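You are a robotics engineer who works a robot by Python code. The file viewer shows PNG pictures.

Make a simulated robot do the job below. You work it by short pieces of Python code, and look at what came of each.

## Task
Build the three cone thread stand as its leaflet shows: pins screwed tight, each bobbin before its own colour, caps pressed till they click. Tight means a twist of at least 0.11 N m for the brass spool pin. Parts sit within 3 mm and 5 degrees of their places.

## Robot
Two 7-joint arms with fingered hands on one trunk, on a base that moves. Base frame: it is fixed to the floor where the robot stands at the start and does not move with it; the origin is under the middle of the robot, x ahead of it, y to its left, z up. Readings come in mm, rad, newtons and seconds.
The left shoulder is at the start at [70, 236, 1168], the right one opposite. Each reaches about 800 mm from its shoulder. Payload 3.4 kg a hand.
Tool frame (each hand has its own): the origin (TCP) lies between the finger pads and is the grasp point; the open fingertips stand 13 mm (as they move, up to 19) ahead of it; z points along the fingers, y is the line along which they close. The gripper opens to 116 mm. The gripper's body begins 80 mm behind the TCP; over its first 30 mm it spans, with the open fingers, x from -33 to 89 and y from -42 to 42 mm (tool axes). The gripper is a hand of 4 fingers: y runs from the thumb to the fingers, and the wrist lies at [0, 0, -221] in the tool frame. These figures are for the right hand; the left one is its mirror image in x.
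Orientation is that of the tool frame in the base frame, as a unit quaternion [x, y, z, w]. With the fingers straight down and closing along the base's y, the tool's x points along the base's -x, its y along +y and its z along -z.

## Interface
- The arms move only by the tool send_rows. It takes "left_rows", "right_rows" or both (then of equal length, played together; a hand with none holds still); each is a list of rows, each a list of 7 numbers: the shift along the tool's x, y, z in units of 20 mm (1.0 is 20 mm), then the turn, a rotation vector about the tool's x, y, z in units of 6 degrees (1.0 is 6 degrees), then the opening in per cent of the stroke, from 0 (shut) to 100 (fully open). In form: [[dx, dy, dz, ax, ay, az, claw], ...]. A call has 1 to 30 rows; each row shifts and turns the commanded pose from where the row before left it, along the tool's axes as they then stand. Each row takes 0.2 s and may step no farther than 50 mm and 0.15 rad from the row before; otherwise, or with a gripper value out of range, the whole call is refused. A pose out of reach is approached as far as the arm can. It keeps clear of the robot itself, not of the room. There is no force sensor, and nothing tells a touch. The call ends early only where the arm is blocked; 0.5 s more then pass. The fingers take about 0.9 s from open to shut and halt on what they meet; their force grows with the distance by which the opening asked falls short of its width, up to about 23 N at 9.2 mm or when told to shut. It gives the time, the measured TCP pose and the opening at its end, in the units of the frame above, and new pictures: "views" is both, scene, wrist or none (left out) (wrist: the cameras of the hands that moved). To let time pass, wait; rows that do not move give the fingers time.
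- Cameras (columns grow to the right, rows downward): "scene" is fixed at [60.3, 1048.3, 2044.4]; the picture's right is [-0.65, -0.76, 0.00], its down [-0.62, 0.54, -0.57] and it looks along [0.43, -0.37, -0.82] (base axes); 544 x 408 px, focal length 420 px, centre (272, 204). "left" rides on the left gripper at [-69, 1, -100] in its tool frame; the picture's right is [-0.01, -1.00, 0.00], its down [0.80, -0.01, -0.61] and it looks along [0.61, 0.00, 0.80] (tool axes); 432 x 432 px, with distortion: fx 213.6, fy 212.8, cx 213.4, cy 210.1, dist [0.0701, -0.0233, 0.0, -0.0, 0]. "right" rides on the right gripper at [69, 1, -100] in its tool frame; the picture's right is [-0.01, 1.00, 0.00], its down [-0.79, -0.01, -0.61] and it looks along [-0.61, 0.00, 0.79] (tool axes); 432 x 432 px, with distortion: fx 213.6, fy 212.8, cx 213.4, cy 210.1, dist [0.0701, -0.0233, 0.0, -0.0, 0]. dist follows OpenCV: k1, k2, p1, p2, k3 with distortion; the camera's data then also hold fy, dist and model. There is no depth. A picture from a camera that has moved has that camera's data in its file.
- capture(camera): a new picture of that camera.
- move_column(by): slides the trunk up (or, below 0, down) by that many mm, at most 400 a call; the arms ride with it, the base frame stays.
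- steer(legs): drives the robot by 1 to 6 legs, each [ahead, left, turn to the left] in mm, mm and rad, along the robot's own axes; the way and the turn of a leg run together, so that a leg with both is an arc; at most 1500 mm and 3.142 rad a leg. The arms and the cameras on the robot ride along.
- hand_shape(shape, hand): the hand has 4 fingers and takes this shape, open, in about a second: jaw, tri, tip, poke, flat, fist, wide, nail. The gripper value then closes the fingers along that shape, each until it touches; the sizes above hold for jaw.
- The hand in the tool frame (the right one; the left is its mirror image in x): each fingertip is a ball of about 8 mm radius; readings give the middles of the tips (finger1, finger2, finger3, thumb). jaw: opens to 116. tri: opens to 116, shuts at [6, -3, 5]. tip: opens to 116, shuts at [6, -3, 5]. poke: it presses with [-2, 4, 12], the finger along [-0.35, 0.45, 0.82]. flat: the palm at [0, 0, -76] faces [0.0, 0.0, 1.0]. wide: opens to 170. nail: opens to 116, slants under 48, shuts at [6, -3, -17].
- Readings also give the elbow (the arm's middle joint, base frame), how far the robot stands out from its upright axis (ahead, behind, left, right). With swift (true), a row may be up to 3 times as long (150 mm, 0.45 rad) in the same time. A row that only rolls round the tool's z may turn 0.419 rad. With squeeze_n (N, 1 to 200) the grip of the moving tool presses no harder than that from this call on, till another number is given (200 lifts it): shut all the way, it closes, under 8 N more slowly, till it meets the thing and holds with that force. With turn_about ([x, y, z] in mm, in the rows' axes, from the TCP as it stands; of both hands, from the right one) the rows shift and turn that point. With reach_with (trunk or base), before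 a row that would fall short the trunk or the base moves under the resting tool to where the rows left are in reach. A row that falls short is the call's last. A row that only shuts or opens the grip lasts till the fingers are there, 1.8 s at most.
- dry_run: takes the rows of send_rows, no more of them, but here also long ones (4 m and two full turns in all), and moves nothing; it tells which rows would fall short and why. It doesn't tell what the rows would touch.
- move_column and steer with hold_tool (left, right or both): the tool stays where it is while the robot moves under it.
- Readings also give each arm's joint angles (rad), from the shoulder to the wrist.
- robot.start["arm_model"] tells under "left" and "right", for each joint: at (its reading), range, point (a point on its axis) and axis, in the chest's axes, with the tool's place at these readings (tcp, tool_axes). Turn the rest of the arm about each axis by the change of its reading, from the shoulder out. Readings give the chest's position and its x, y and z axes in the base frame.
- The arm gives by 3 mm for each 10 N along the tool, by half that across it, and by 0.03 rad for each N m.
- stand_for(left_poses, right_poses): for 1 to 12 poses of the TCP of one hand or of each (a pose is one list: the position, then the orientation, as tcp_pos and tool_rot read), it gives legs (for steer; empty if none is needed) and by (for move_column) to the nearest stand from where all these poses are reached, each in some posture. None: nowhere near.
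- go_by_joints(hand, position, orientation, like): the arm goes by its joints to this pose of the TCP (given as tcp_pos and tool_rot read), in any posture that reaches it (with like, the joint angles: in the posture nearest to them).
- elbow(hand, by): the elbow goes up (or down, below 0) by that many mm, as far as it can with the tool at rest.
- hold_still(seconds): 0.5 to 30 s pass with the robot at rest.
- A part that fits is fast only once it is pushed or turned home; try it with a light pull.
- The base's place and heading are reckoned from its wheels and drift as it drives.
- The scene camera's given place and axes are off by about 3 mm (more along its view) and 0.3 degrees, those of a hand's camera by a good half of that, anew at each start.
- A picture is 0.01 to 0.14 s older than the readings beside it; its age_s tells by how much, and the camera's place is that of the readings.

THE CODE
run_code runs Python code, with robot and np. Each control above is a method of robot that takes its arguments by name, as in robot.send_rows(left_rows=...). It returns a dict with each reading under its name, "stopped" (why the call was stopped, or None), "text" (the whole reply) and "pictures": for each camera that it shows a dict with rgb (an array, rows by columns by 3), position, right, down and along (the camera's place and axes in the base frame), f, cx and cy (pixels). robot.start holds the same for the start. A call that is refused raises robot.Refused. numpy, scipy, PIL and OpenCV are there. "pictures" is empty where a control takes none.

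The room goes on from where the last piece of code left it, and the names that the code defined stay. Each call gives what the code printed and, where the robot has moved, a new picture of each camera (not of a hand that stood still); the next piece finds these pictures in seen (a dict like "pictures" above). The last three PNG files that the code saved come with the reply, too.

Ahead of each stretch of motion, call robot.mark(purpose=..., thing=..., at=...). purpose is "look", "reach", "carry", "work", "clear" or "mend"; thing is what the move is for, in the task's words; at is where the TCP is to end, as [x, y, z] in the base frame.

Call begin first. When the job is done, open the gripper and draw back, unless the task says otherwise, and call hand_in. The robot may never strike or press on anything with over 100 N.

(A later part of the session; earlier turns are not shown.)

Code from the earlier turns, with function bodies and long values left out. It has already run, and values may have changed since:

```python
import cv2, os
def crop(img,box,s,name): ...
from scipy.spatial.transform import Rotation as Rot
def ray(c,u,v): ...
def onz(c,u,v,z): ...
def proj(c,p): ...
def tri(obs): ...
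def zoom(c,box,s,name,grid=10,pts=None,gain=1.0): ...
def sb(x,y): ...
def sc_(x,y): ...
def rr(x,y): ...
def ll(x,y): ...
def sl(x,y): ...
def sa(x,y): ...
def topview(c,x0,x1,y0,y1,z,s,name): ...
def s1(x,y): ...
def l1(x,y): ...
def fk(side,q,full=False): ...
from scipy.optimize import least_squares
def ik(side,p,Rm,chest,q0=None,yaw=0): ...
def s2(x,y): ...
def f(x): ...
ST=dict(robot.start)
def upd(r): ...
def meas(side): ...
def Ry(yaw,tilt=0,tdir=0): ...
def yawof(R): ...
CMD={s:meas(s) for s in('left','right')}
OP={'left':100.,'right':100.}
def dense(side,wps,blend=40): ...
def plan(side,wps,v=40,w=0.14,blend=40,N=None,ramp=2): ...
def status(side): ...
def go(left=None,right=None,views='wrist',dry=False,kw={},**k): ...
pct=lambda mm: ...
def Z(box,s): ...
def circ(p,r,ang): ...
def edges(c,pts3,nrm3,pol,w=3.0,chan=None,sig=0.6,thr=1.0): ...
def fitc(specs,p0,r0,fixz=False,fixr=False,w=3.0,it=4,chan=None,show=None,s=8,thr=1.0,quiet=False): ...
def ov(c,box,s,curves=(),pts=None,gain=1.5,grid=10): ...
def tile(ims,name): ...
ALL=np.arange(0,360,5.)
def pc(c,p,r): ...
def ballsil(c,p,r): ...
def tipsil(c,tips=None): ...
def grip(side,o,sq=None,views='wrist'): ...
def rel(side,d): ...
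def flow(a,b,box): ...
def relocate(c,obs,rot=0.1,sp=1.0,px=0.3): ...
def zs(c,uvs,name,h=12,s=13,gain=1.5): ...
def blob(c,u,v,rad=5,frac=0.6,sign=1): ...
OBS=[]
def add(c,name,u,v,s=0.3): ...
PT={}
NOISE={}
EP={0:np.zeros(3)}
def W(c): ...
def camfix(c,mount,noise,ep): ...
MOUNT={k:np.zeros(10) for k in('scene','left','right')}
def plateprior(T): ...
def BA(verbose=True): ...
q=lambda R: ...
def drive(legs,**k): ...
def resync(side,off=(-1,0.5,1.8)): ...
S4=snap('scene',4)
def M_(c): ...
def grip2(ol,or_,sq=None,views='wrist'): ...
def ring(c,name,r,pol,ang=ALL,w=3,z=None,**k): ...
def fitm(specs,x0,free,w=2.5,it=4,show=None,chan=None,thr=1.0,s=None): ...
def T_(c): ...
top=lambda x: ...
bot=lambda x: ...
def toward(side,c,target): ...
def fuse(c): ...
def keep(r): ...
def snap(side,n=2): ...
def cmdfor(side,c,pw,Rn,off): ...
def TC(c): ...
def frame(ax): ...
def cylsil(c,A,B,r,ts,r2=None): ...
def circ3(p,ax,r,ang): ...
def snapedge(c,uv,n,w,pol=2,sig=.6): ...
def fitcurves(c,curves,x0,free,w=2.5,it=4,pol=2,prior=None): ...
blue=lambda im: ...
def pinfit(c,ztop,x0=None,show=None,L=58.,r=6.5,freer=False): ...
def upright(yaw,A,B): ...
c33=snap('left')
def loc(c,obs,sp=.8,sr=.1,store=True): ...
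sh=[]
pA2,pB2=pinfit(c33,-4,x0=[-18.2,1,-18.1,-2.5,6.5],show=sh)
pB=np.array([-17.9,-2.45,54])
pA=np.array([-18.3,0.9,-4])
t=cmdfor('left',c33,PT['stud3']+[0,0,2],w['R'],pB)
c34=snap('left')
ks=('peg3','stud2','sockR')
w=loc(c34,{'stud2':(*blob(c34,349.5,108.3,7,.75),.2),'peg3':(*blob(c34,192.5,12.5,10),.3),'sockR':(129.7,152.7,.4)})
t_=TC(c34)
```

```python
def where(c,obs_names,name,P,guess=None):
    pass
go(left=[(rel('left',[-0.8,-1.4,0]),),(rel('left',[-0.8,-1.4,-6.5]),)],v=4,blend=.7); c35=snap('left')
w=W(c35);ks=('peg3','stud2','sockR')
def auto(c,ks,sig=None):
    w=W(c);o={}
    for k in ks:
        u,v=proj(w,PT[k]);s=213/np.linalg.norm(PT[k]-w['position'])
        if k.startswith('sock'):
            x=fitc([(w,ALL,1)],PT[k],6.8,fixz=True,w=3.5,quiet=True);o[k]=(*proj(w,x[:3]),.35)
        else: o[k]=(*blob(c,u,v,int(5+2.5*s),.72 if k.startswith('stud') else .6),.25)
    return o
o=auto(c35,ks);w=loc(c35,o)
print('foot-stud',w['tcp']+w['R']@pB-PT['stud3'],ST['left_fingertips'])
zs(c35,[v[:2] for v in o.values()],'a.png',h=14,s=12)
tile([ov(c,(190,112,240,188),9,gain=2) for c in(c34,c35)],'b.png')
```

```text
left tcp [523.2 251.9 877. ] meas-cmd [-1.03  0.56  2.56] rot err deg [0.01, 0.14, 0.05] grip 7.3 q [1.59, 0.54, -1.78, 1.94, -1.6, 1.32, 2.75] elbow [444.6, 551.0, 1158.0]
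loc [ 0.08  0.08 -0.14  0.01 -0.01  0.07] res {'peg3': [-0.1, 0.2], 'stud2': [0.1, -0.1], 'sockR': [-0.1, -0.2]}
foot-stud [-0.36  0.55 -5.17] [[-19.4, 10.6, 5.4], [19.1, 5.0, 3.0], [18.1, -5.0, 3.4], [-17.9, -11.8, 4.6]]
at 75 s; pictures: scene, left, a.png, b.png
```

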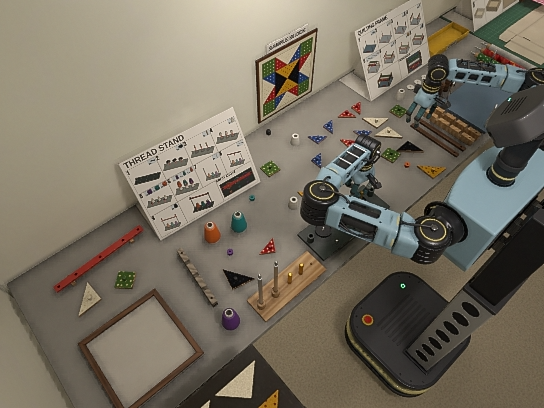

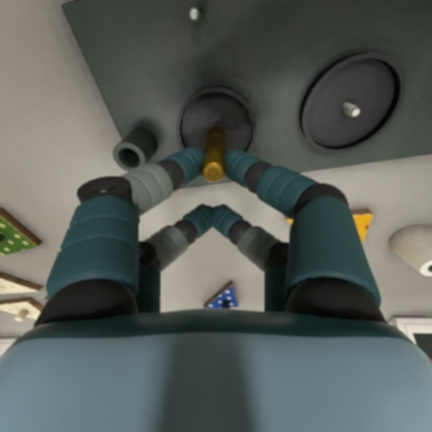

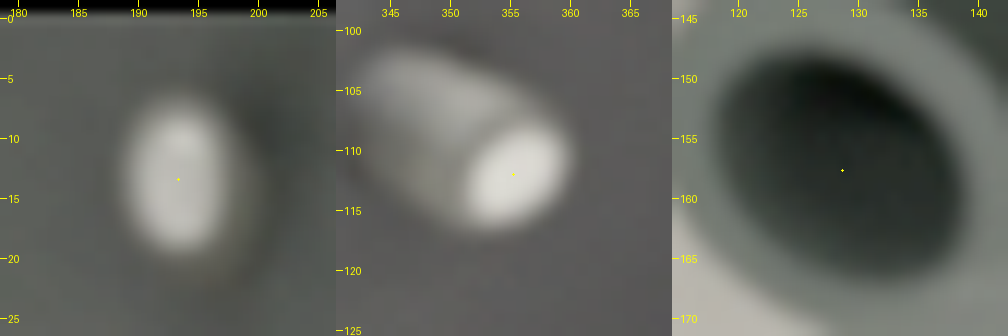

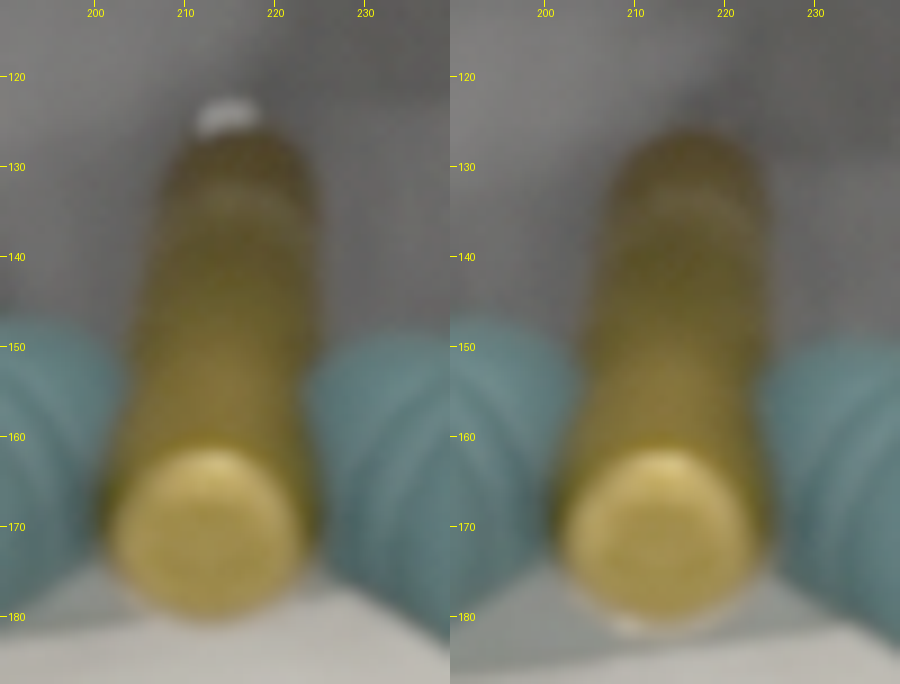

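```python
def chk(ks,stud,show=None,side='left'):
    c=snap(side);o=auto(c,ks);w=loc(c,o)
    print('foot-stud',w['tcp']+w['R']@pB-PT[stud],'cam tcp-cmd',w['tcp']-CMD[side][0],'top px',np.round(blob(c,212.5,171,14,.5),2))
    return c
robot.mark(purpose='work',thing='brass spool pin (first)',at=[524,252,868])
go(left=[(rel('left',[0.2,-0.3,-5.5]),)],v=4)
print('before',W(c35)['tcp']-c35['cmd'][0],np.round(blob(c35,212.5,171,14,.5),2))
c36=chk(ks,'stud3');print(flow(c35,c36,(200,158,226,184)))
```

```text
left tcp [523.6 249.6 874.5] meas-cmd [-0.83 -1.44  5.56] rot err deg [0.02, 0.26, 0.16] grip 7.4 q [1.58, 0.54, -1.79, 1.93, -1.61, 1.31, 2.75] elbow [443.3, 550.9, 1157.7]
before [-0.8   2.63  2.79] [212.61 178.12]
loc [ 0.77  1.04 -0.63  0.04 -0.03  0.08] res {'peg3': [-0.1, 0.2], 'stud2': [0.1, -0.1], 'sockR': [0.0, -0.2]}
foot-stud [-0.08 -0.68 -8.64] cam tcp-cmd [-0.63  1.67  4.78] top px [212.08 178.65]
(array([-0.93,  1.  ]), 0.95)
at 76 s; pictures: scene, left
```

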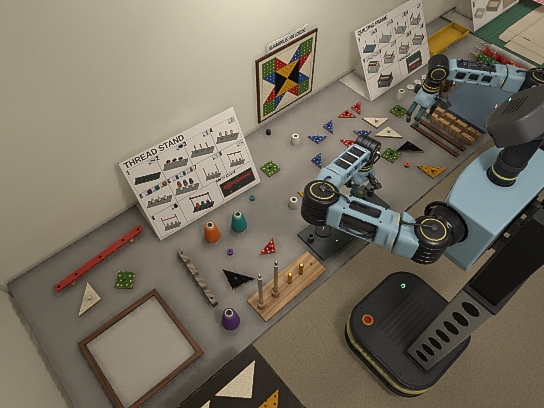

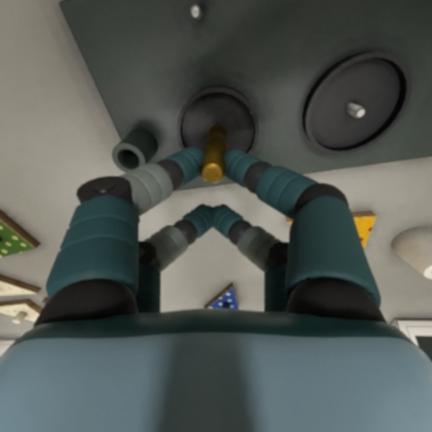

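```python
def play(side,poses,ops=None,views='wrist',**kw):
    p,R=CMD[side];rows=[]
    for i,(q,Q) in enumerate(poses):
        rows.append([*map(float,R.T@(q-p)/20),*map(float,Rot.from_matrix(R.T@Q).as_rotvec()/np.radians(6)),float(OP[side] if ops is None else ops[i])]);p,R=q,Q
    for i in range(0,len(rows),30):
        a={side+'_rows':rows[i:i+30]}
        if i+30>=len(rows) and views: a['views']=views
        r=upd(robot.send_rows(**a,**kw));j=min(len(rows),i+30)-1;CMD[side]=poses[j];OP[side]=rows[j][6]
        if r['stopped']: print('STOPPED',r['stopped'],r['text']);break
    keep(r);status(side);return r
def ease(total,step,ramp=1):
    n=1;prof=lambda n:np.minimum(1,np.minimum(np.arange(1,n+1),np.arange(n,0,-1))/(ramp+1))
    while prof(n).sum()*step<abs(total)-1e-9:n+=1
    u=np.cumsum(prof(n));return u/u[-1]
def spin(side,pt,deg,dz=0,step=.145,**kw):
    p,R=CMD[side];S_=p+R@pt;poses=[]
    for u in ease(np.radians(deg),step):
        Q=Rot.from_euler('z',deg*u,degrees=True).as_matrix();poses.append((S_+Q@(p-S_)+[0,0,dz*u],Q@R))
    return play(side,poses,**kw)
spin('left',pB,-180,dz=-1)
c37=snap('left');w=W(c37);print([(k,proj(w,PT[k])) for k in PT if k[:3] in('peg','stu','soc')])
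print(flow(c36,c37,(200,158,226,184)),ST['left_fingertips'])
tile([ov(c,(170,112,260,200),7,gain=2) for c in(c36,c37)],'b.png')
```

```text
left tcp [487.6 258.4 872.9] meas-cmd [-1.33  1.69  4.96] rot err deg [0.22, -0.16, -0.06] grip 6.9 q [1.63, 0.48, -1.85, 2.04, -1.66, 1.39, -0.21] elbow [451.5, 538.5, 1167.9]
[('peg1', array([ 49.62, 230.07])), ('peg2', array([135.18, 220.51])), ('peg3', array([229.96, 209.94])), ('sockL', array([-81.57, 190.6 ])), ('sockR', array([318.61, 126.93])), ('stud1', array([ -3.48, 172.43])), ('stud2', array([ 99.68, 156.81])), ('stud3', array([217.09, 137.9 ]))]
(array([-0.35,  1.59]), 0.6) [[-19.4, 10.6, 5.4], [19.1, 5.0, 3.0], [18.1, -5.0, 3.4], [-18.8, -11.6, 4.2]]
at 81 s; pictures: scene, left, b.png
```

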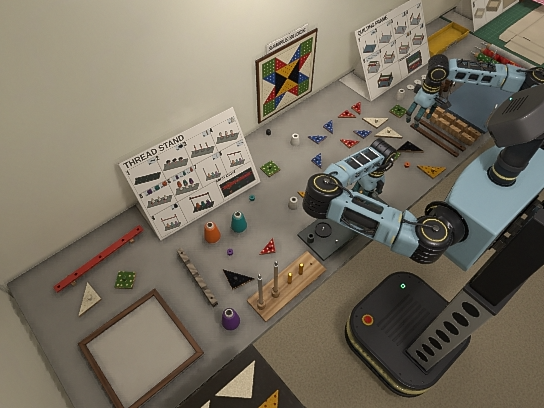

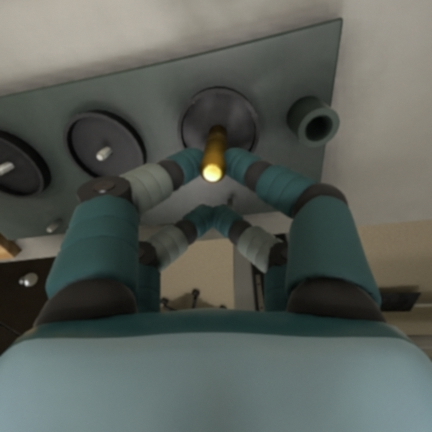

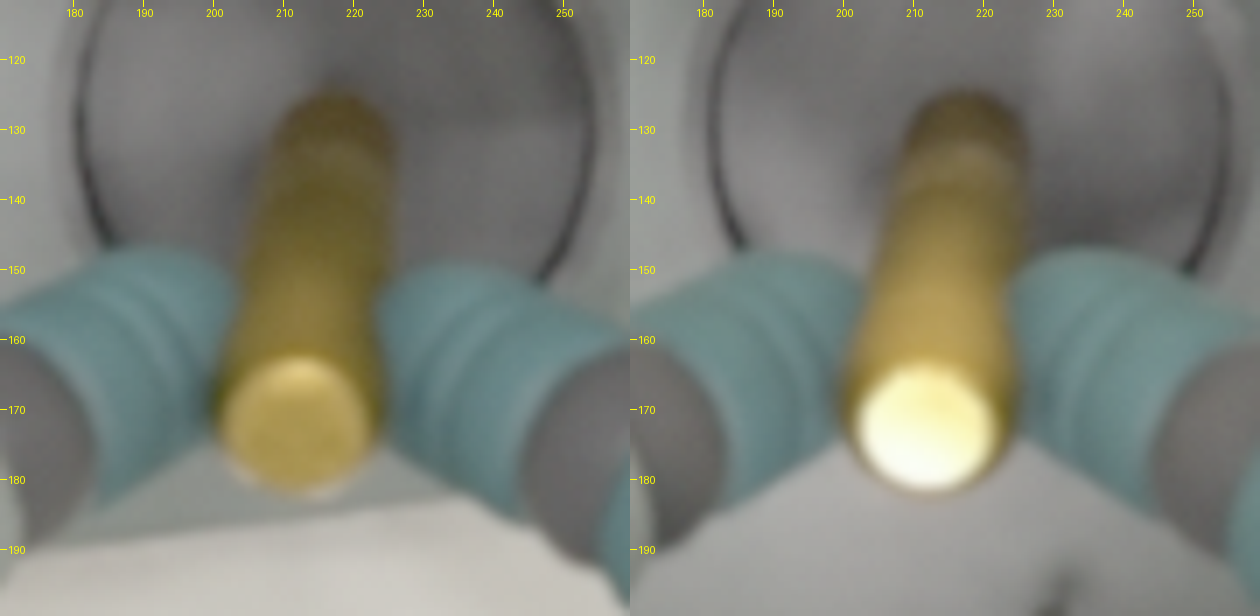

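```python
o=auto(c37,('sockR','stud2'));o['cFR']=(342,18,.8)
zs(c37,[v[:2] for v in o.values()]+[proj(w,PT[k]) for k in('stud1','peg1')],'a.png',h=14,s=11)
w=loc(c37,o,store=False);print('foot-stud',w['tcp']+w['R']@pB-PT['stud3'],'cam tcp-cmd',w['tcp']-CMD['left'][0])
S5=snap('scene',4)
def platemove(a,b): print([flow(a,b,bx) for bx in((292,228,318,246),(315,250,335,266),(372,195,395,215))][:2])
platemove(S4,S5)
```

```text
loc [ 0.24 -0.33 -0.14  0.06  0.02  0.13] res {'sockR': [0.0, -0.5], 'stud2': [0.0, 0.2], 'cFR': [-0.0, 0.6]}
foot-stud [-0.2   1.08 -9.52] cam tcp-cmd [-1.09  3.08  4.95]
Traceback (most recent call last):
  File "code70", line 7, in <module>
    platemove(S4,S5)
    ~~~~~~~~~^^^^^^^
  File "code70", line 6, in platemove
    def platemove(a,b): print([flow(a,b,bx) for bx in((292,228,318,246),(315,250,335,266),(372,195,395,215))][:2])
                               ~~~~^^^^^^^^
  File "code22", line 7, in flow
    cc,W=cv2.findTransformECC(T,B,W,cv2.MOTION_TRANSLATION,(3,100,1e-5),None,1)
         ~~~~~~~~~~~~~~~~~~~~^^^^^^^^^^^^^^^^^^^^^^^^^^^^^^^^^^^^^^^^^^^^^^^^^^
cv2.error: OpenCV(4.12.0) /io/opencv/modules/video/src/ecc.cpp:589: error: (-7:Iterations do not converge) The algorithm stopped before its convergence. The correlation is going to be minimized. Images may be uncorrelated or non-overlapped in function 'findTransformECC'
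at 81 s; pictures: a.png
```

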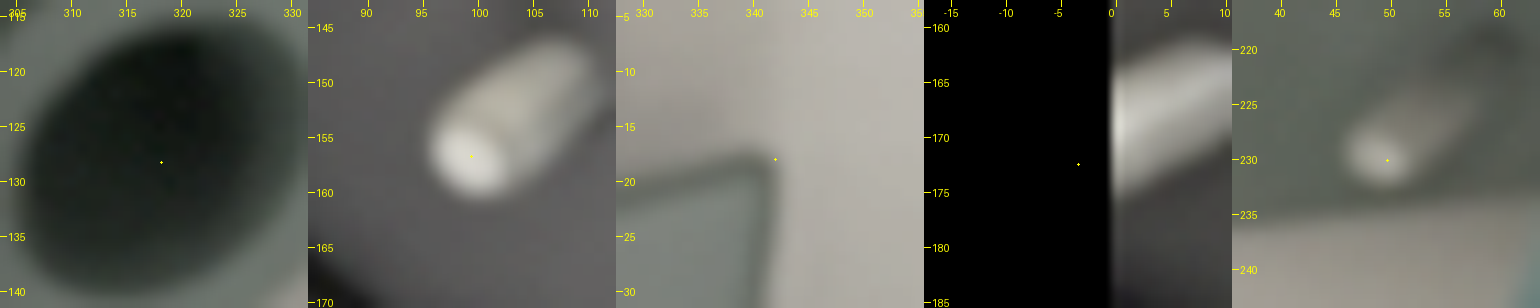

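```python
spin('left',pB,-155,dz=-1)
c38=snap('left');w=W(c38);print([(k,proj(w,PT[k])) for k in PT if k[:3] in('peg','stu','soc')])
print([l for l in ST['text'].split('\n') if 'allow' in l],ST['left_fingertips'])
tile([ov(c,(170,112,260,200),7,gain=2) for c in(c37,c38)],'b.png')
```

```text
left tcp [524.  259.  872.6] meas-cmd [0.03 0.19 5.66] rot err deg [0.08, 0.25, 3.79] grip 6.6 q [1.72, 0.54, -1.94, 1.97, -1.57, 1.19, -3.01] elbow [441.2, 553.5, 1189.4]
[('peg1', array([526.12, 132.4 ])), ('peg2', array([406.36,  79.26])), ('peg3', array([257.72,  16.11])), ('sockL', array([513.25, 243.86])), ('sockR', array([118.24, 111.9 ])), ('stud1', array([435.33, 211.37])), ('stud2', array([331.57, 177.63])), ('stud3', array([216.79, 139.15]))]
["left joints allow a turn about the tool's z of: [0.0, -5.934]"] [[-19.1, 11.1, 3.7], [19.1, 5.0, 3.0], [18.1, -5.0, 3.4], [-18.8, -11.6, 4.2]]
at 86 s; pictures: scene, left, b.png
```

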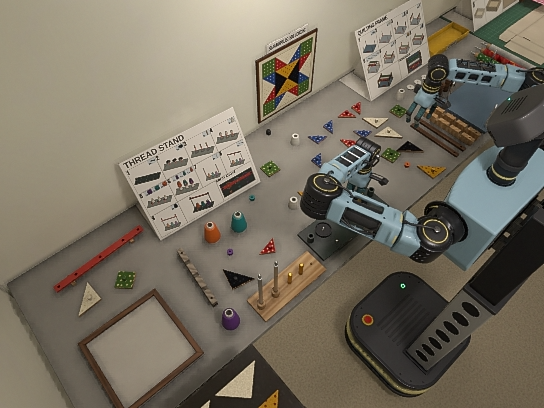

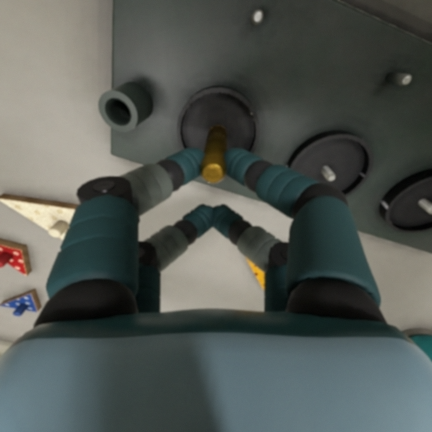

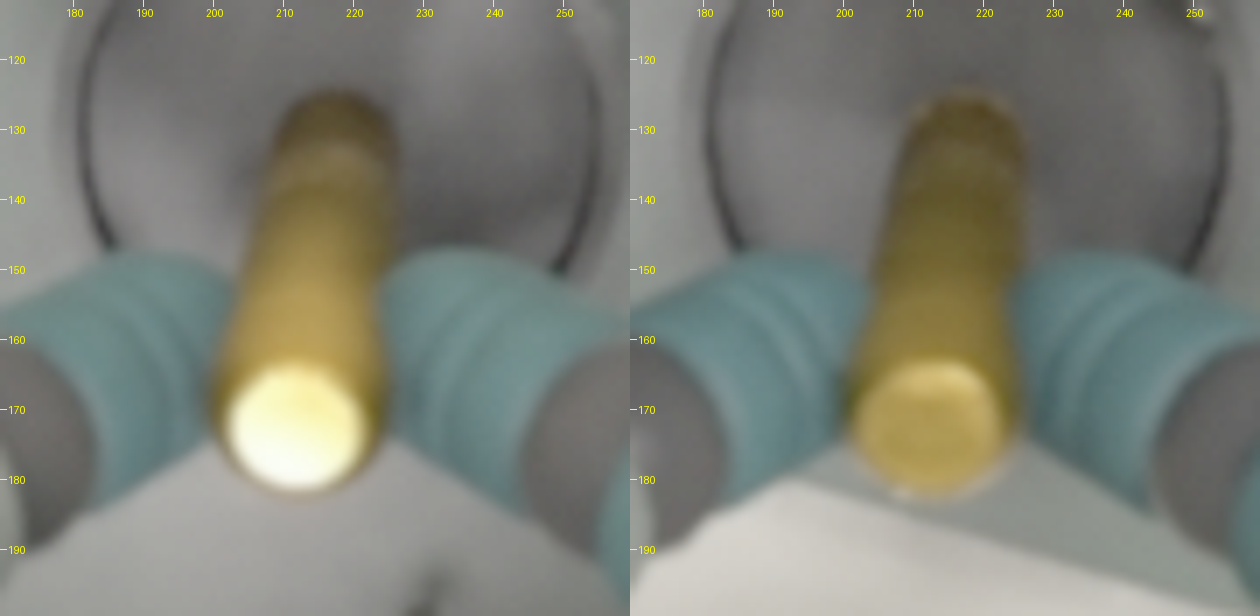

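```python
o=auto(c38,('sockR','stud2','peg3','peg2'))
w=loc(c38,o);print('foot-stud',w['tcp']+w['R']@pB-PT['stud3'],'cam tcp-cmd',w['tcp']-CMD['left'][0])
def topz(c,stud,uv):
    w=W(c);o,d=ray(w,*uv);s=PT[stud];t=(s[:2]-o[:2])@d[:2]/(d[:2]@d[:2]);p=o+t*d;return p-s
for c in(c34,c35,c36,c37,c38):
    sh=[];A,B=pinfit(c,-4,x0=[-18.2,1,-18.1,-2.5,6.5],show=sh);w=W(c)
    print(c['id'],'foot',w['tcp']+w['R']@B-PT['stud3'],'top',w['tcp']+w['R']@A-PT['stud3'])
zs(c38,[v[:2] for v in o.values()],'a.png',h=14,s=11)
```

```text
loc [-0.04  0.17 -0.09  0.03 -0.03 -0.01] res {'sockR': [0.2, -0.1], 'stud2': [0.2, 0.2], 'peg3': [-0.1, -0.1], 'peg2': [-0.1, -0.0]}
foot-stud [  0.3   -0.75 -10.07] cam tcp-cmd [-0.65  2.63  5.38]
top [-18.88   0.06  -4.  ] bottom [-16.92  -2.48  54.  ] r 6.5 rms 0.28
71 foot [1.71 1.46 1.02] top [ 0.2   2.85 59.08]
top [-18.85   0.01  -4.  ] bottom [-16.85  -2.4   54.  ] r 6.5 rms 0.3
73 foot [ 0.66  0.29 -5.17] top [-0.89  1.85 52.88]
top [-18.19   0.57  -4.  ] bottom [-17.68  -3.26  54.  ] r 6.5 rms 0.34
75 foot [ 0.3   0.06 -8.69] top [ 0.02 -0.12 49.43]
top [-16.77   0.61  -4.  ] bottom [-17.88  -3.46  54.  ] r 6.5 rms 0.26
77 foot [-0.42  0.1  -9.58] top [-1.61  0.55 48.55]
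top [-17.91   0.33  -4.  ] bottom [-17.17  -3.26  54.  ] r 6.5 rms 0.27
80 foot [  0.76   0.24 -10.12] top [ 0.31 -0.03 48.  ]
at 86 s; pictures: a.png
```

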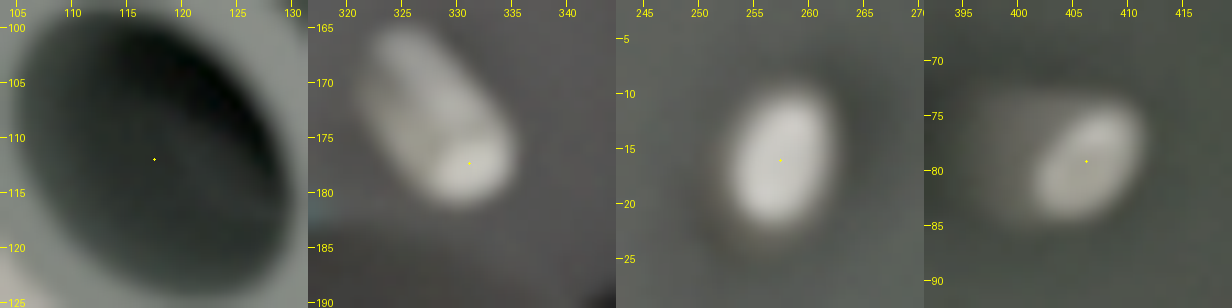

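```python
AX=np.array([-18.3,0.3,0.])
def roll(side,deg,pt,op=None,step=.38,views=None,pre=[],post=[],**kw):
    "pure roll about the tool's z through pt; deg>0 is anticlockwise from above"
    op=OP[side] if op is None else op
    u=ease(np.radians(deg),step);d=np.diff(np.r_[0,u])*deg
    rows=pre+[[0,0,0,0,0,float(-a/6),float(op)] for a in d]+post
    k={side+'_rows':rows,'turn_about':[float(x) for x in pt]}
    if views: k['views']=views
    r=upd(robot.send_rows(**k,**kw));p,R=CMD[side];S_=p+R@pt
    for rw in rows:
        S_=S_+R@(np.array(rw[:3])*20);R=R@Rot.from_rotvec(np.radians(6)*np.array(rw[3:6])).as_matrix()
    CMD[side]=(S_-R@pt,R);OP[side]=rows[-1][6];keep(r);status(side)
    if r['stopped']: print('STOPPED',r['stopped'],r['text'])
    return r
Scmd=PT['stud3']-np.array([-0.8,2.5,2.8])
y0=yawof(CMD['left'][1])+8;Rn=Ry(y0);ztcp=Scmd[2]+45.0
play('left',[(CMD['left'][0]+[0,0,1.5],CMD['left'][1]),(np.r_[(Scmd-Rn@AX)[:2],ztcp],Rn)],ops=[pct(24),pct(24)],views=None)
roll('left',322,AX,views='wrist');c39=snap('left')
print([l for l in ST['text'].split('\n') if 'allow' in l])
o=auto(c39,('sockR','stud2','peg3'));w=loc(c39,o);print('stud axis in tool',w['R'].T@(PT['stud3']+[0,0,45]-w['tcp']))
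ov(c39,(170,112,260,200),7,gain=1.5).save('a.png')
```

```text
Traceback (most recent call last):
  File "code73", line 18, in <module>
    play('left',[(CMD['left'][0]+[0,0,1.5],CMD['left'][1]),(np.r_[(Scmd-Rn@AX)[:2],ztcp],Rn)],ops=[pct(24),pct(24)],views=None)
    ~~~~^^^^^^^^^^^^^^^^^^^^^^^^^^^^^^^^^^^^^^^^^^^^^^^^^^^^^^^^^^^^^^^^^^^^^^^^^^^^^^^^^^^^^^^^^^^^^^^^^^^^^^^^^^^^^^^^^^^^^^^
  File "code69", line 9, in play
    r=upd(robot.send_rows(**a,**kw));j=min(len(rows),i+30)-1;CMD[side]=poses[j];OP[side]=rows[j][6]
          ~~~~~~~~~~~~~~~^^^^^^^^^^
Refused: row 2 steps farther than a row can; nothing moved
at 86 s; pictures: scene
```

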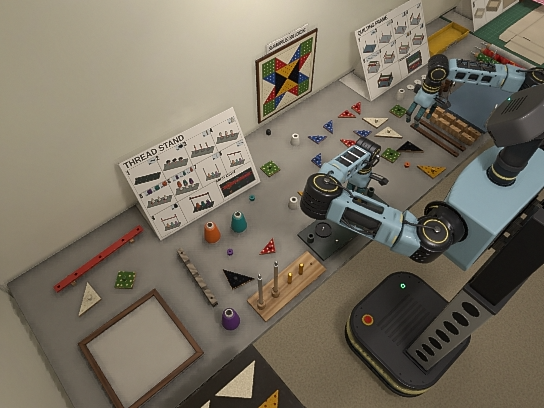

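```python
y0=yawof(CMD['left'][1])+6;Rn=Ry(y0)
play('left',[CMD['left'],(np.r_[(Scmd-Rn@AX)[:2],ztcp],Rn)],ops=[pct(24),pct(24)],views=None)
roll('left',320,AX,views='wrist');c39=snap('left')
print([l for l in ST['text'].split('\n') if 'allow' in l])
o=auto(c39,('sockR','stud2','peg3'));w=loc(c39,o);print('stud axis in tool',w['R'].T@(PT['stud3']+[0,0,45]-w['tcp']))
ov(c39,(170,112,260,200),7,gain=1.5).save('a.png')
```

```text
left tcp [522.2 260.8 874.3] meas-cmd [-1.73  0.88  3.7 ] rot err deg [0.09, 0.13, 3.37] grip 23.2 q [1.73, 0.49, -1.94, 1.94, -1.54, 1.25, -2.9] elbow [446.6, 541.8, 1192.6]
Traceback (most recent call last):
  File "code74", line 4, in <module>
    roll('left',320,AX,views='wrist');c39=snap('left')
    ~~~~^^^^^^^^^^^^^^^^^^^^^^^^^^^^^
  File "code73", line 10, in roll
    r=upd(robot.send_rows(**k,**kw));p,R=CMD[side];S_=p+R@pt
          ~~~~~~~~~~~~~~~^^^^^^^^^^
Refused: row 1 steps farther than a row can; nothing moved
at 87 s; pictures: scene, left
```

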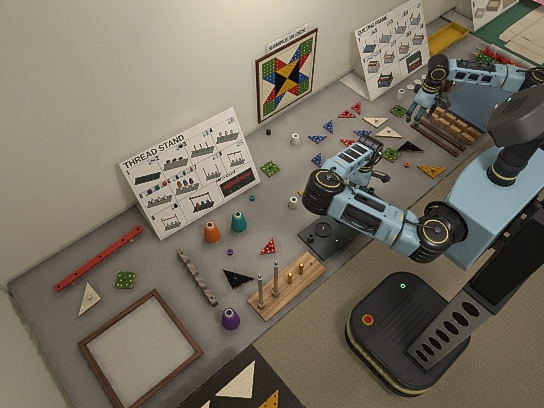

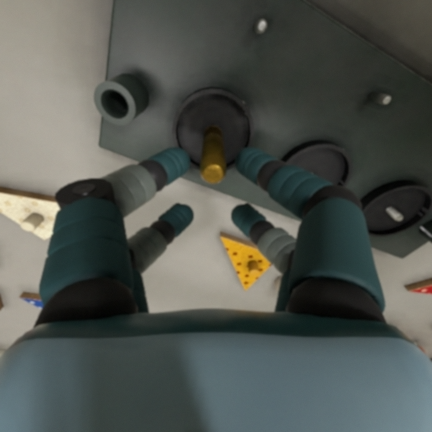

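```python
p,R=meas('left');dz=Rot.from_matrix(R@CMD['left'][1].T).as_rotvec()[2]
CMD['left']=(CMD['left'][0],Rot.from_euler('z',dz).as_matrix()@CMD['left'][1])
c39=snap('left',3);o=auto(c39,('sockR','peg2','peg3'));w=loc(c39,o);print('stud axis in tool',w['R'].T@(PT['stud3']+[0,0,45]-w['tcp']),'tcp-cmd',w['tcp']-CMD['left'][0])
def pintop(c,stud,z0=49,show=None):
    "height of the top of a pin that stands on the stud"
    w=W(c);s=PT[stud]
    def cur(x):
        A=s+[x[1],x[2],x[0]];B=A-[0,0,58];d=w['position']-A;a0=np.degrees(np.arctan2(d[1],d[0]))
        return [proj(w,circ(A-[0,0,2.2],6.5,a0+180+np.arange(-70,71,7)))]
    x,rms,e=fitcurves(w,cur,[z0,0,0],[0,1,2],w=3,pol=blue,prior=lambda x:x[1:]/.01*1)
    # sideways offset free, along-view offset tied to the stud
    print('pin top above stud top',round(x[0],2),'rms',round(rms,2))
    if show is not None: show.append(ov(c,(190,112,236,188),9,cur(x)+[pc(w,s+[0,0,x[0]-58],6.5)],e))
    return x[0]
sh=[];pintop(c39,'stud3',show=sh);tile(sh,'a.png')
```

```text
loc [ 0.    0.26 -0.04  0.03  0.    0.02] res {'sockR': [0.0, -0.1], 'peg2': [0.1, -0.0], 'peg3': [-0.1, 0.1]}
stud axis in tool [-17.03  -0.02   0.59] tcp-cmd [-2.27  2.78  3.38]
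pin top above stud top 48.47 rms 0.48
at 87 s; pictures: a.png
```

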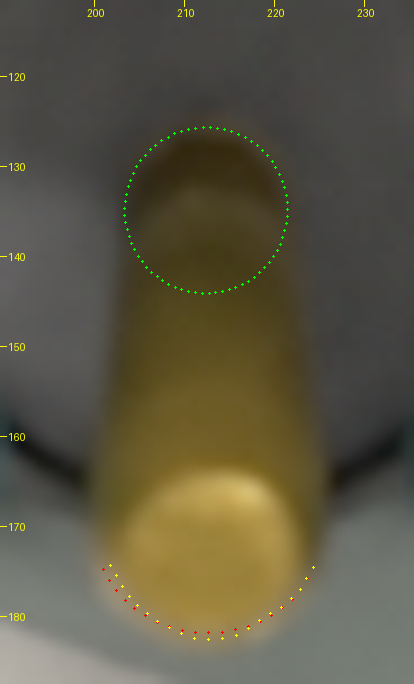

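```python
def spinto(side,stud,deg,z,off,step=.145,op=None,pt=None,**kw):
    "turn the upright hand by deg with the tool point pt kept on the stud; z: TCP above the stud's top at the end"
    pt=AX if pt is None else pt
    p,R=CMD[side];S0=p+R@pt;S1=PT[stud]-np.array(off)+[0,0,z];y=yawof(R);poses=[]
    us=ease(np.radians(deg),step)
    for u in us:
        Q=Ry(y+deg*u);k=min(1,u*4);S_=S0+(S1-S0)*[k,k,u];poses.append((S_-Q@pt,Q))
    if step>.149: kw['swift']=True
    return play(side,poses,ops=None if op is None else [op]*len(poses),**kw)
OFF=np.array([-1.0,2.5,2.9])
spinto('left','stud3',320,43.5,OFF,step=.3);c40=snap('left')
print([l for l in ST['text'].split('\n') if 'allow' in l],ST['t'])
o=auto(c40,('sockR','stud2','peg3'));w=loc(c40,o);print('stud axis in tool',w['R'].T@(PT['stud3']+[0,0,45]-w['tcp']),'tcp-cmd',w['tcp']-CMD['left'][0])
sh=[];pintop(c40,'stud3',show=sh);tile(sh,'a.png')
```

```text
left tcp [522.8 248.7 873.4] meas-cmd [-1.65  0.28  4.4 ] rot err deg [-0.08, 0.24, 0.02] grip 23.2 q [1.74, 0.44, -1.96, 1.91, -1.53, 1.22, 2.7] elbow [452.3, 528.9, 1196.0]
["left joints allow a turn about the tool's z of: [5.585, -0.349]"] 91.7
loc [ 0.46  0.43 -1.48 -0.05  0.06  0.21] res {'sockR': [1.4, 0.7], 'stud2': [-0.2, 0.0], 'peg3': [-0.3, -0.3]}
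stud axis in tool [-16.92   0.75  -2.13] tcp-cmd [-2.16  3.46  2.19]
pin top above stud top 49.05 rms 0.49
at 92 s; pictures: scene, left, a.png
```

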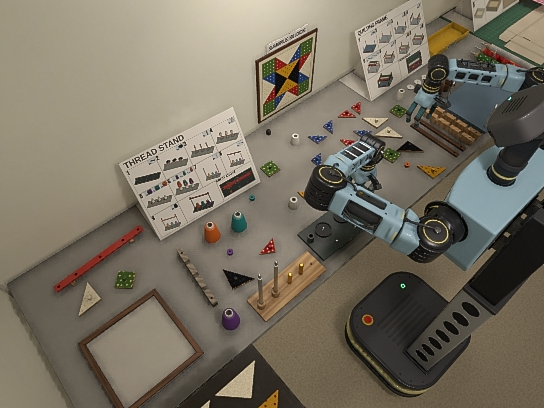

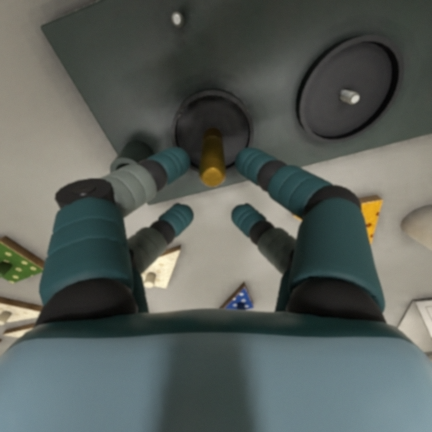

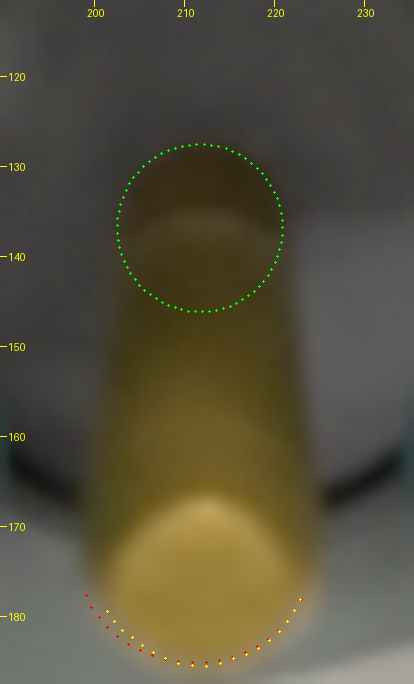

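```python
OBS[:]=[o for o in OBS if not(o[0]==c40['id'] and o[1]=='sockR')]
grip('left',0,sq=200,views=None)
OFF=np.array([-2.0,2.9,3.0])
spinto('left','stud3',-318,41.3,OFF,step=.21,pt=np.array([-17.2,0.3,0]));c41=snap('left')
print([l for l in ST['text'].split('\n') if 'allow' in l],ST['t'],ST['left_fingertips'])
o=auto(c41,('sockR','peg2','peg3'));w=loc(c41,o);print('stud axis in tool',w['R'].T@(PT['stud3']+[0,0,45]-w['tcp']),'tcp-cmd',w['tcp']-CMD['left'][0])
sh=[];pintop(c41,'stud3',48,show=sh);sh.append(ov(c41,(170,112,260,200),7.7,gain=2));tile(sh,'a.png')
```

```text
left tcp [522.7 248.7 873.1] meas-cmd [-1.75  0.28  4.1 ] rot err deg [-0.08, 0.24, -0.09] grip 7.0 q [1.74, 0.44, -1.96, 1.92, -1.53, 1.22, 2.7] elbow [452.3, 528.9, 1196.0]
left tcp [520.7 258.8 870.5] meas-cmd [-2.76 -1.85  3.8 ] rot err deg [-0.14, 0.09, -0.02] grip 7.3 q [1.71, 0.5, -1.95, 1.94, -1.56, 1.23, -2.87] elbow [446.7, 539.9, 1190.4]
["left joints allow a turn about the tool's z of: [0.0, -5.934]"] 99.1 [[-19.5, 11.2, 3.8], [19.4, 5.0, 3.2], [18.4, -4.7, 3.8], [-19.6, -11.3, 3.2]]
loc [ 0.04  0.84 -0.6   0.05  0.   -0.04] res {'sockR': [0.3, -0.1], 'peg2': [0.0, 0.2], 'peg3': [-0.1, -0.1]}
stud axis in tool [-15.64   0.39  -3.85] tcp-cmd [-3.47  2.34  2.81]
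pin top above stud top 47.96 rms 0.35
at 99 s; pictures: scene, left, a.png
```

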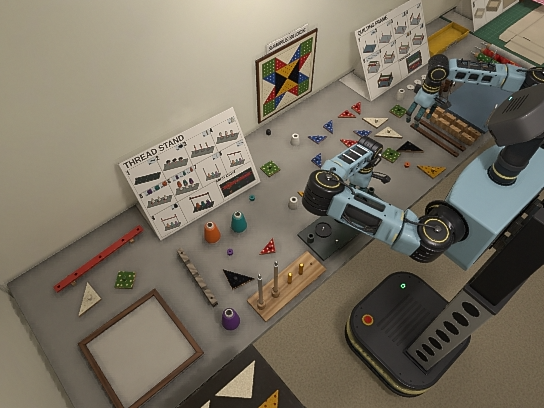

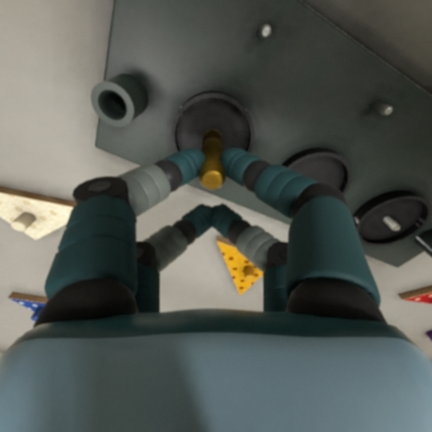

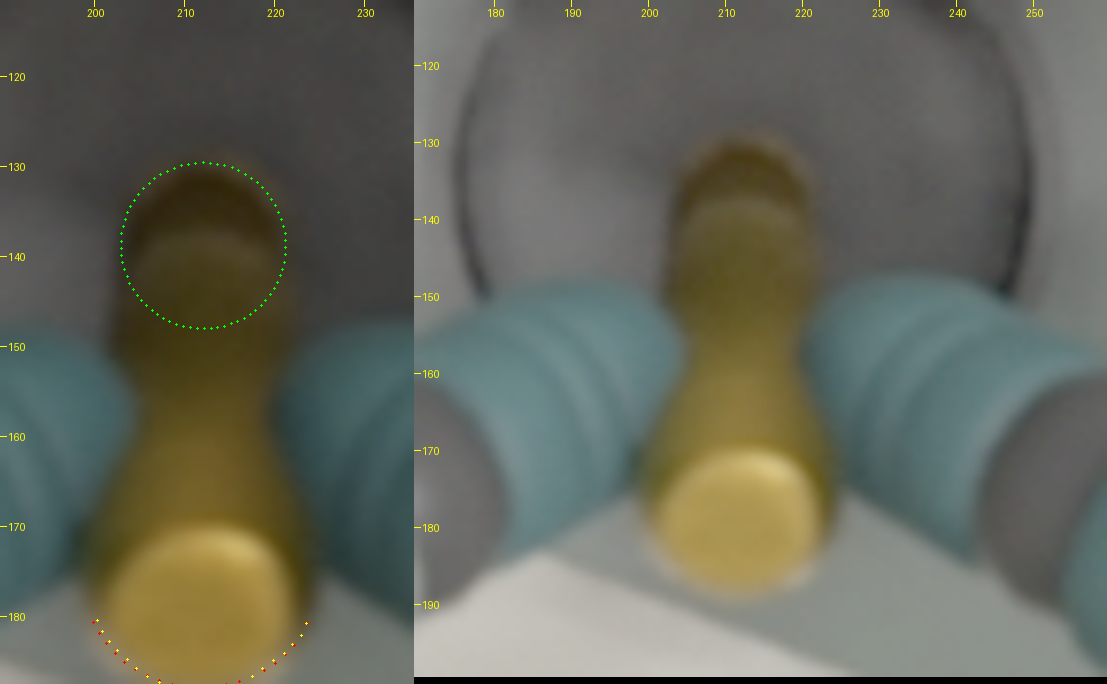

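```python
def relyaw(a,b,names):
    "change of the hand's pose between two near pictures from the plate's features"
    wa=W(a);oa={k:proj(wa,PT[k]) for k in names};ob={}
    for k,(u,v) in oa.items():
        h=16 if k.startswith('sock') else 10;bx=(int(u)-h,max(0,int(v)-h),min(432,int(u)+h),int(v)+h)
        ob[k]=oa[k]+flow(a,b,bx)[0]
    def f(n):
        Q=Rot.from_rotvec(np.radians(n[3:])).as_matrix();d=dict(wa);d['position']=wa['tcp']+n[:3]+Q@(wa['position']-wa['tcp'])
        for k in('right','down','along'): d[k]=Q@wa[k]
        return np.r_[np.concatenate([(proj(d,PT[k])-ob[k])/.08 for k in names]),n[3:5]/.1]
    r=least_squares(f,np.zeros(6));print('moved',r.x,'rms',np.sqrt(np.mean(r.fun**2)).round(2));return r.x
grip('left',pct(24));c42=snap('left',3)
relyaw(c41,c42,('sockR','peg2','peg3','stud1'))
o=auto(c42,('sockR','peg2','peg3'));w=loc(c42,o);print('stud axis in tool',w['R'].T@(PT['stud3']+[0,0,45]-w['tcp']),'tcp-cmd',w['tcp']-CMD['left'][0])
sh=[];pintop(c39,'stud3',48,show=sh);pintop(c42,'stud3',48,show=sh);tile(sh,'a.png')
def topshift(a,b,stud,z=48):
    "how far the pin's top sank between two pictures of like view"
    wa,wb=W(a),W(b);P_=PT[stud]+[0,0,z];u,v=proj(wa,P_);u2,v2=proj(wb,P_)
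    A=dict(b);M=np.float32([[1,0,u-u2],[0,1,v-v2]]);s=((P_-wb['position'])@wb['along'])/((P_-wa['position'])@wa['along'])
    M=np.float32([[s,0,u-s*u2],[0,s,v-s*v2]]);A['rgb']=cv2.warpAffine(b['rgb'],M,(432,432),flags=cv2.INTER_CUBIC)
    d,cc=flow(a,A,(int(u)-11,int(v)-12,int(u)+12,int(v)+12));g=proj(wa,P_-[0,0,1])[1]-v
    print('sank',round(d[1]/g,2),'side px',round(d[0],2),cc);return d[1]/g
topshift(c39,c42,'stud3');topshift(c38,c39,'stud3')
```

```text
left tcp [521.  261.6 869.3] meas-cmd [-2.46  0.95  2.6 ] rot err deg [-0.02, 0.11, 0.23] grip 24.8 q [1.71, 0.5, -1.95, 1.94, -1.56, 1.24, -2.86] elbow [446.7, 539.9, 1190.4]
moved [ 0.97  1.27 -0.2   0.06 -0.16  0.27] rms 0.88
loc [ 0.5   0.27 -0.51  0.03 -0.01 -0.02] res {'sockR': [0.1, -0.2], 'peg2': [0.0, 0.0], 'peg3': [-0.1, 0.1]}
stud axis in tool [-17.18   1.02  -4.36] tcp-cmd [-2.37  3.64  2.31]
pin top above stud top 48.48 rms 0.48
pin top above stud top 47.83 rms 0.36
sank 0.65 side px -0.02 0.96
sank -0.1 side px -0.07 0.95
at 100 s; pictures: scene, left, a.png
```

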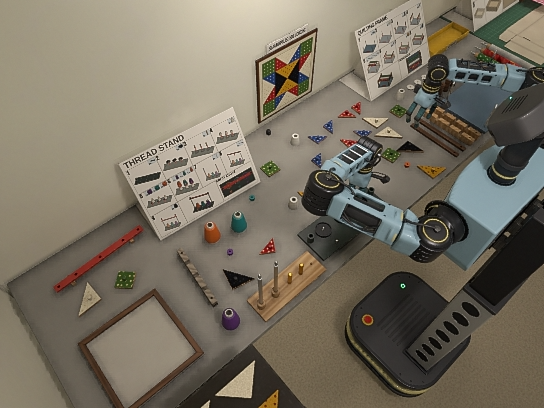

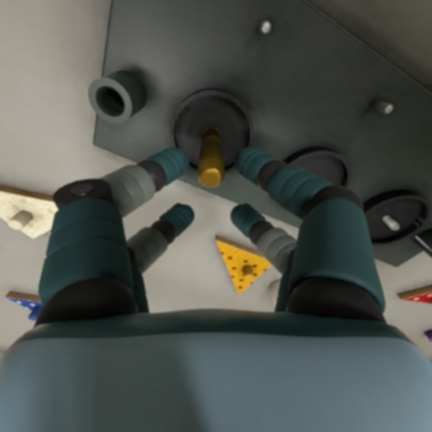

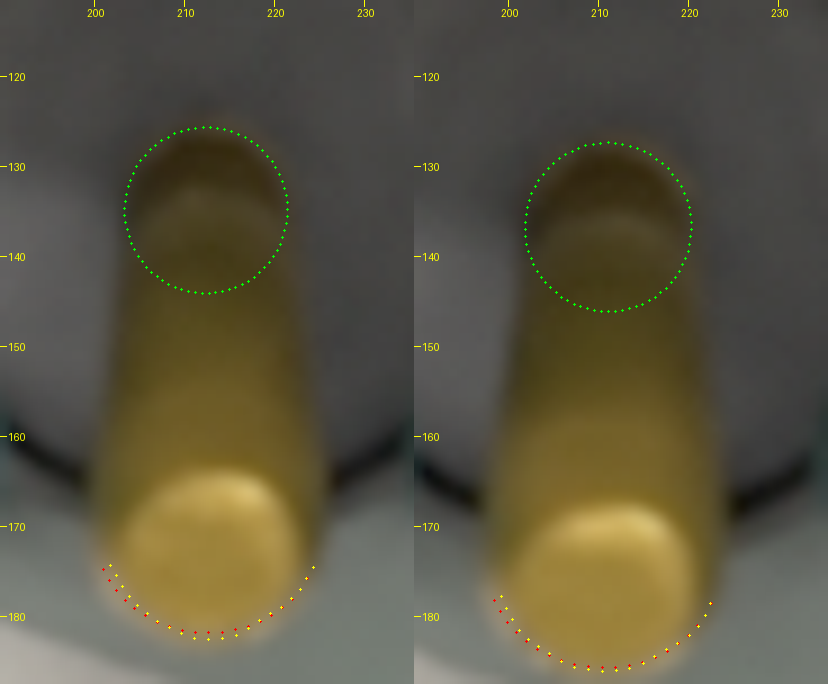

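```python
AX=np.array([-19.2,0.3,0]);OFF=np.array([-2.2,3.3,2.6])
def stroke(stud,z,dz,deg=318,names=('sockR','peg2','peg3'),back=None):
    spinto('left',stud,deg if back is None else back,z,OFF,step=.32,views=None)
    grip('left',0,sq=200,views=None)
    spinto('left',stud,-deg,z+dz,OFF,step=.21);a=snap('left')
    grip('left',pct(24));b=snap('left',3)
    relyaw(a,b,names)
    o=auto(b,names);w=loc(b,o);print('axis in tool',w['R'].T@(PT[stud]+[0,0,45]-w['tcp']),'tcp-cmd',w['tcp']-CMD['left'][0])
    return a,b
c43,c44=stroke('stud3',43,-1.8)
topshift(c42,c44,'stud3');sh=[];pintop(c44,'stud3',47.5,show=sh);sh.append(ov(c43,(170,112,260,200),7.7,gain=2));tile(sh,'a.png')
```

```text
left tcp [523.6 249.3 870.6] meas-cmd [-2.91  1.95  1.8 ] rot err deg [0.15, 0.21, -0.09] grip 24.8 q [1.71, 0.44, -1.94, 1.9, -1.54, 1.24, 2.69] elbow [452.3, 531.1, 1194.1]
left tcp [523.8 248.8 870.9] meas-cmd [-2.71  1.45  2.1 ] rot err deg [0.26, 0.19, -0.2] grip 7.3 q [1.71, 0.44, -1.94, 1.9, -1.54, 1.24, 2.69] elbow [456.6, 530.0, 1192.5]
left tcp [521.6 262.  869.7] meas-cmd [-3.89  0.93  2.7 ] rot err deg [0.18, 0.27, 0.11] grip 8.2 q [1.72, 0.49, -1.95, 1.93, -1.55, 1.24, -2.88] elbow [448.0, 540.9, 1191.7]
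left tcp [521.4 261.7 869.2] meas-cmd [-4.09  0.63  2.2 ] rot err deg [0.31, 0.18, 0.23] grip 24.7 q [1.72, 0.49, -1.96, 1.93, -1.55, 1.24, -2.87] elbow [448.0, 540.9, 1191.7]
moved [-0.07 -0.24 -0.51  0.06 -0.04  0.08] rms 0.59
loc [ 1.23  0.11 -0.25  0.02 -0.01 -0.06] res {'sockR': [0.1, -0.0], 'peg2': [-0.0, 0.2], 'peg3': [-0.1, -0.1]}
axis in tool [-18.81   0.12  -4.8 ] tcp-cmd [-2.55  3.09  1.56]
sank 1.06 side px 0.13 0.95
pin top above stud top 46.87 rms 0.59
at 114 s; pictures: scene, a.png
```

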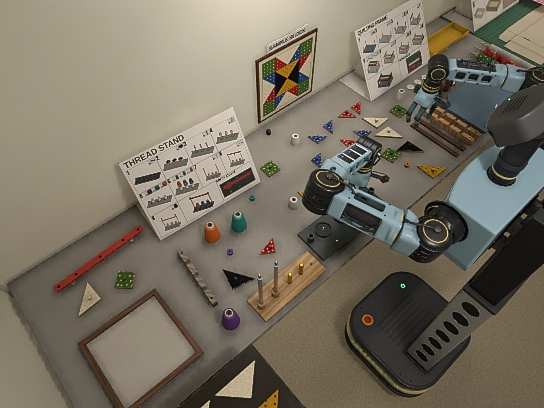

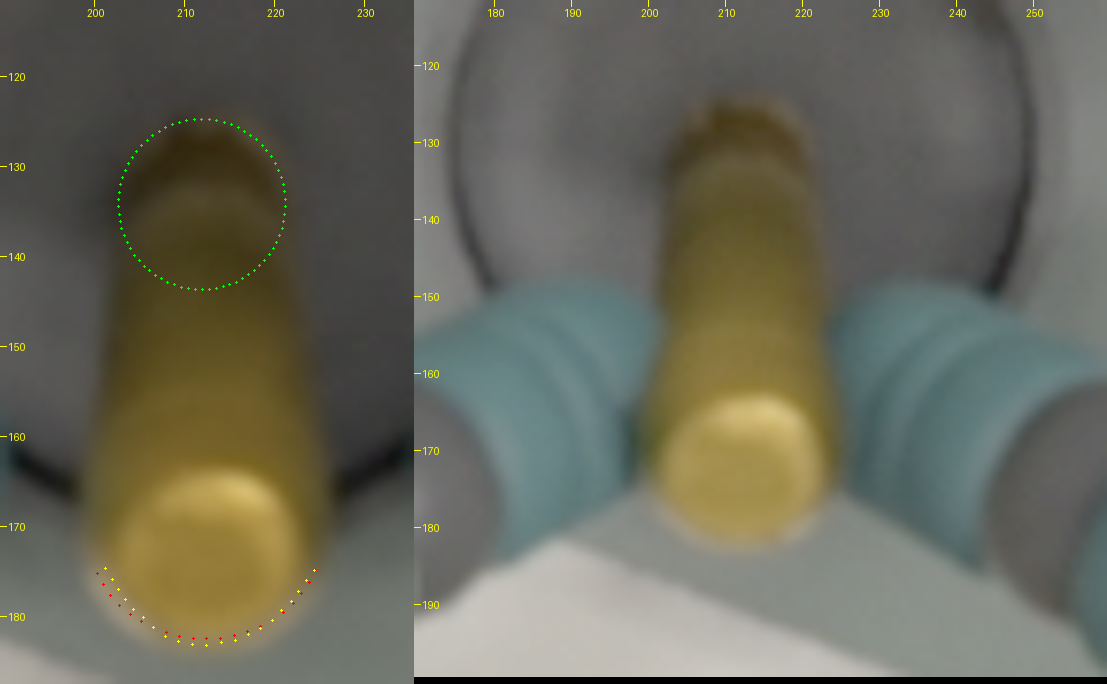

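```python
OFF=np.array([-2.4,3.2,2.2])
c45,c46=stroke('stud3',42,-1.6)
topshift(c44,c46,'stud3',46.5);sh=[];pintop(c46,'stud3',46,show=sh);sh.append(ov(c45,(170,112,260,200),7.7,gain=2));tile(sh,'a.png')
```

```text
left tcp [524.4 249.7 870.9] meas-cmd [-2.31  2.25  2.7 ] rot err deg [0.02, 0.11, 0.14] grip 24.6 q [1.72, 0.44, -1.95, 1.9, -1.54, 1.23, 2.7] elbow [455.3, 528.4, 1191.0]
left tcp [525.  247.6 870.1] meas-cmd [-1.71  0.15  1.9 ] rot err deg [0.15, 0.21, 0.14] grip 8.3 q [1.72, 0.44, -1.95, 1.9, -1.54, 1.23, 2.7] elbow [452.1, 527.7, 1190.4]
left tcp [525.4 262.1 868.8] meas-cmd [-0.29  0.93  2.2 ] rot err deg [-0.06, -0.25, -0.25] grip 8.3 q [1.72, 0.49, -1.95, 1.94, -1.57, 1.24, -2.87] elbow [450.5, 539.9, 1190.3]
left tcp [523.6 261.9 867.6] meas-cmd [-2.09  0.73  1.  ] rot err deg [0.05, -0.22, -0.14] grip 24.3 q [1.72, 0.49, -1.95, 1.94, -1.57, 1.24, -2.86] elbow [450.3, 540.7, 1188.9]
moved [-1.94 -0.43 -0.32  0.05  0.02  0.23] rms 0.28
loc [-0.24 -0.03 -0.04  0.04  0.01  0.04] res {'sockR': [0.2, -0.0], 'peg2': [0.1, 0.0], 'peg3': [-0.2, -0.0]}
axis in tool [-18.49   0.2   -5.53] tcp-cmd [-3.01  2.87  1.34]
sank 0.86 side px -0.07 0.98
pin top above stud top 46.08 rms 0.47
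at 127 s; pictures: scene, a.png
```

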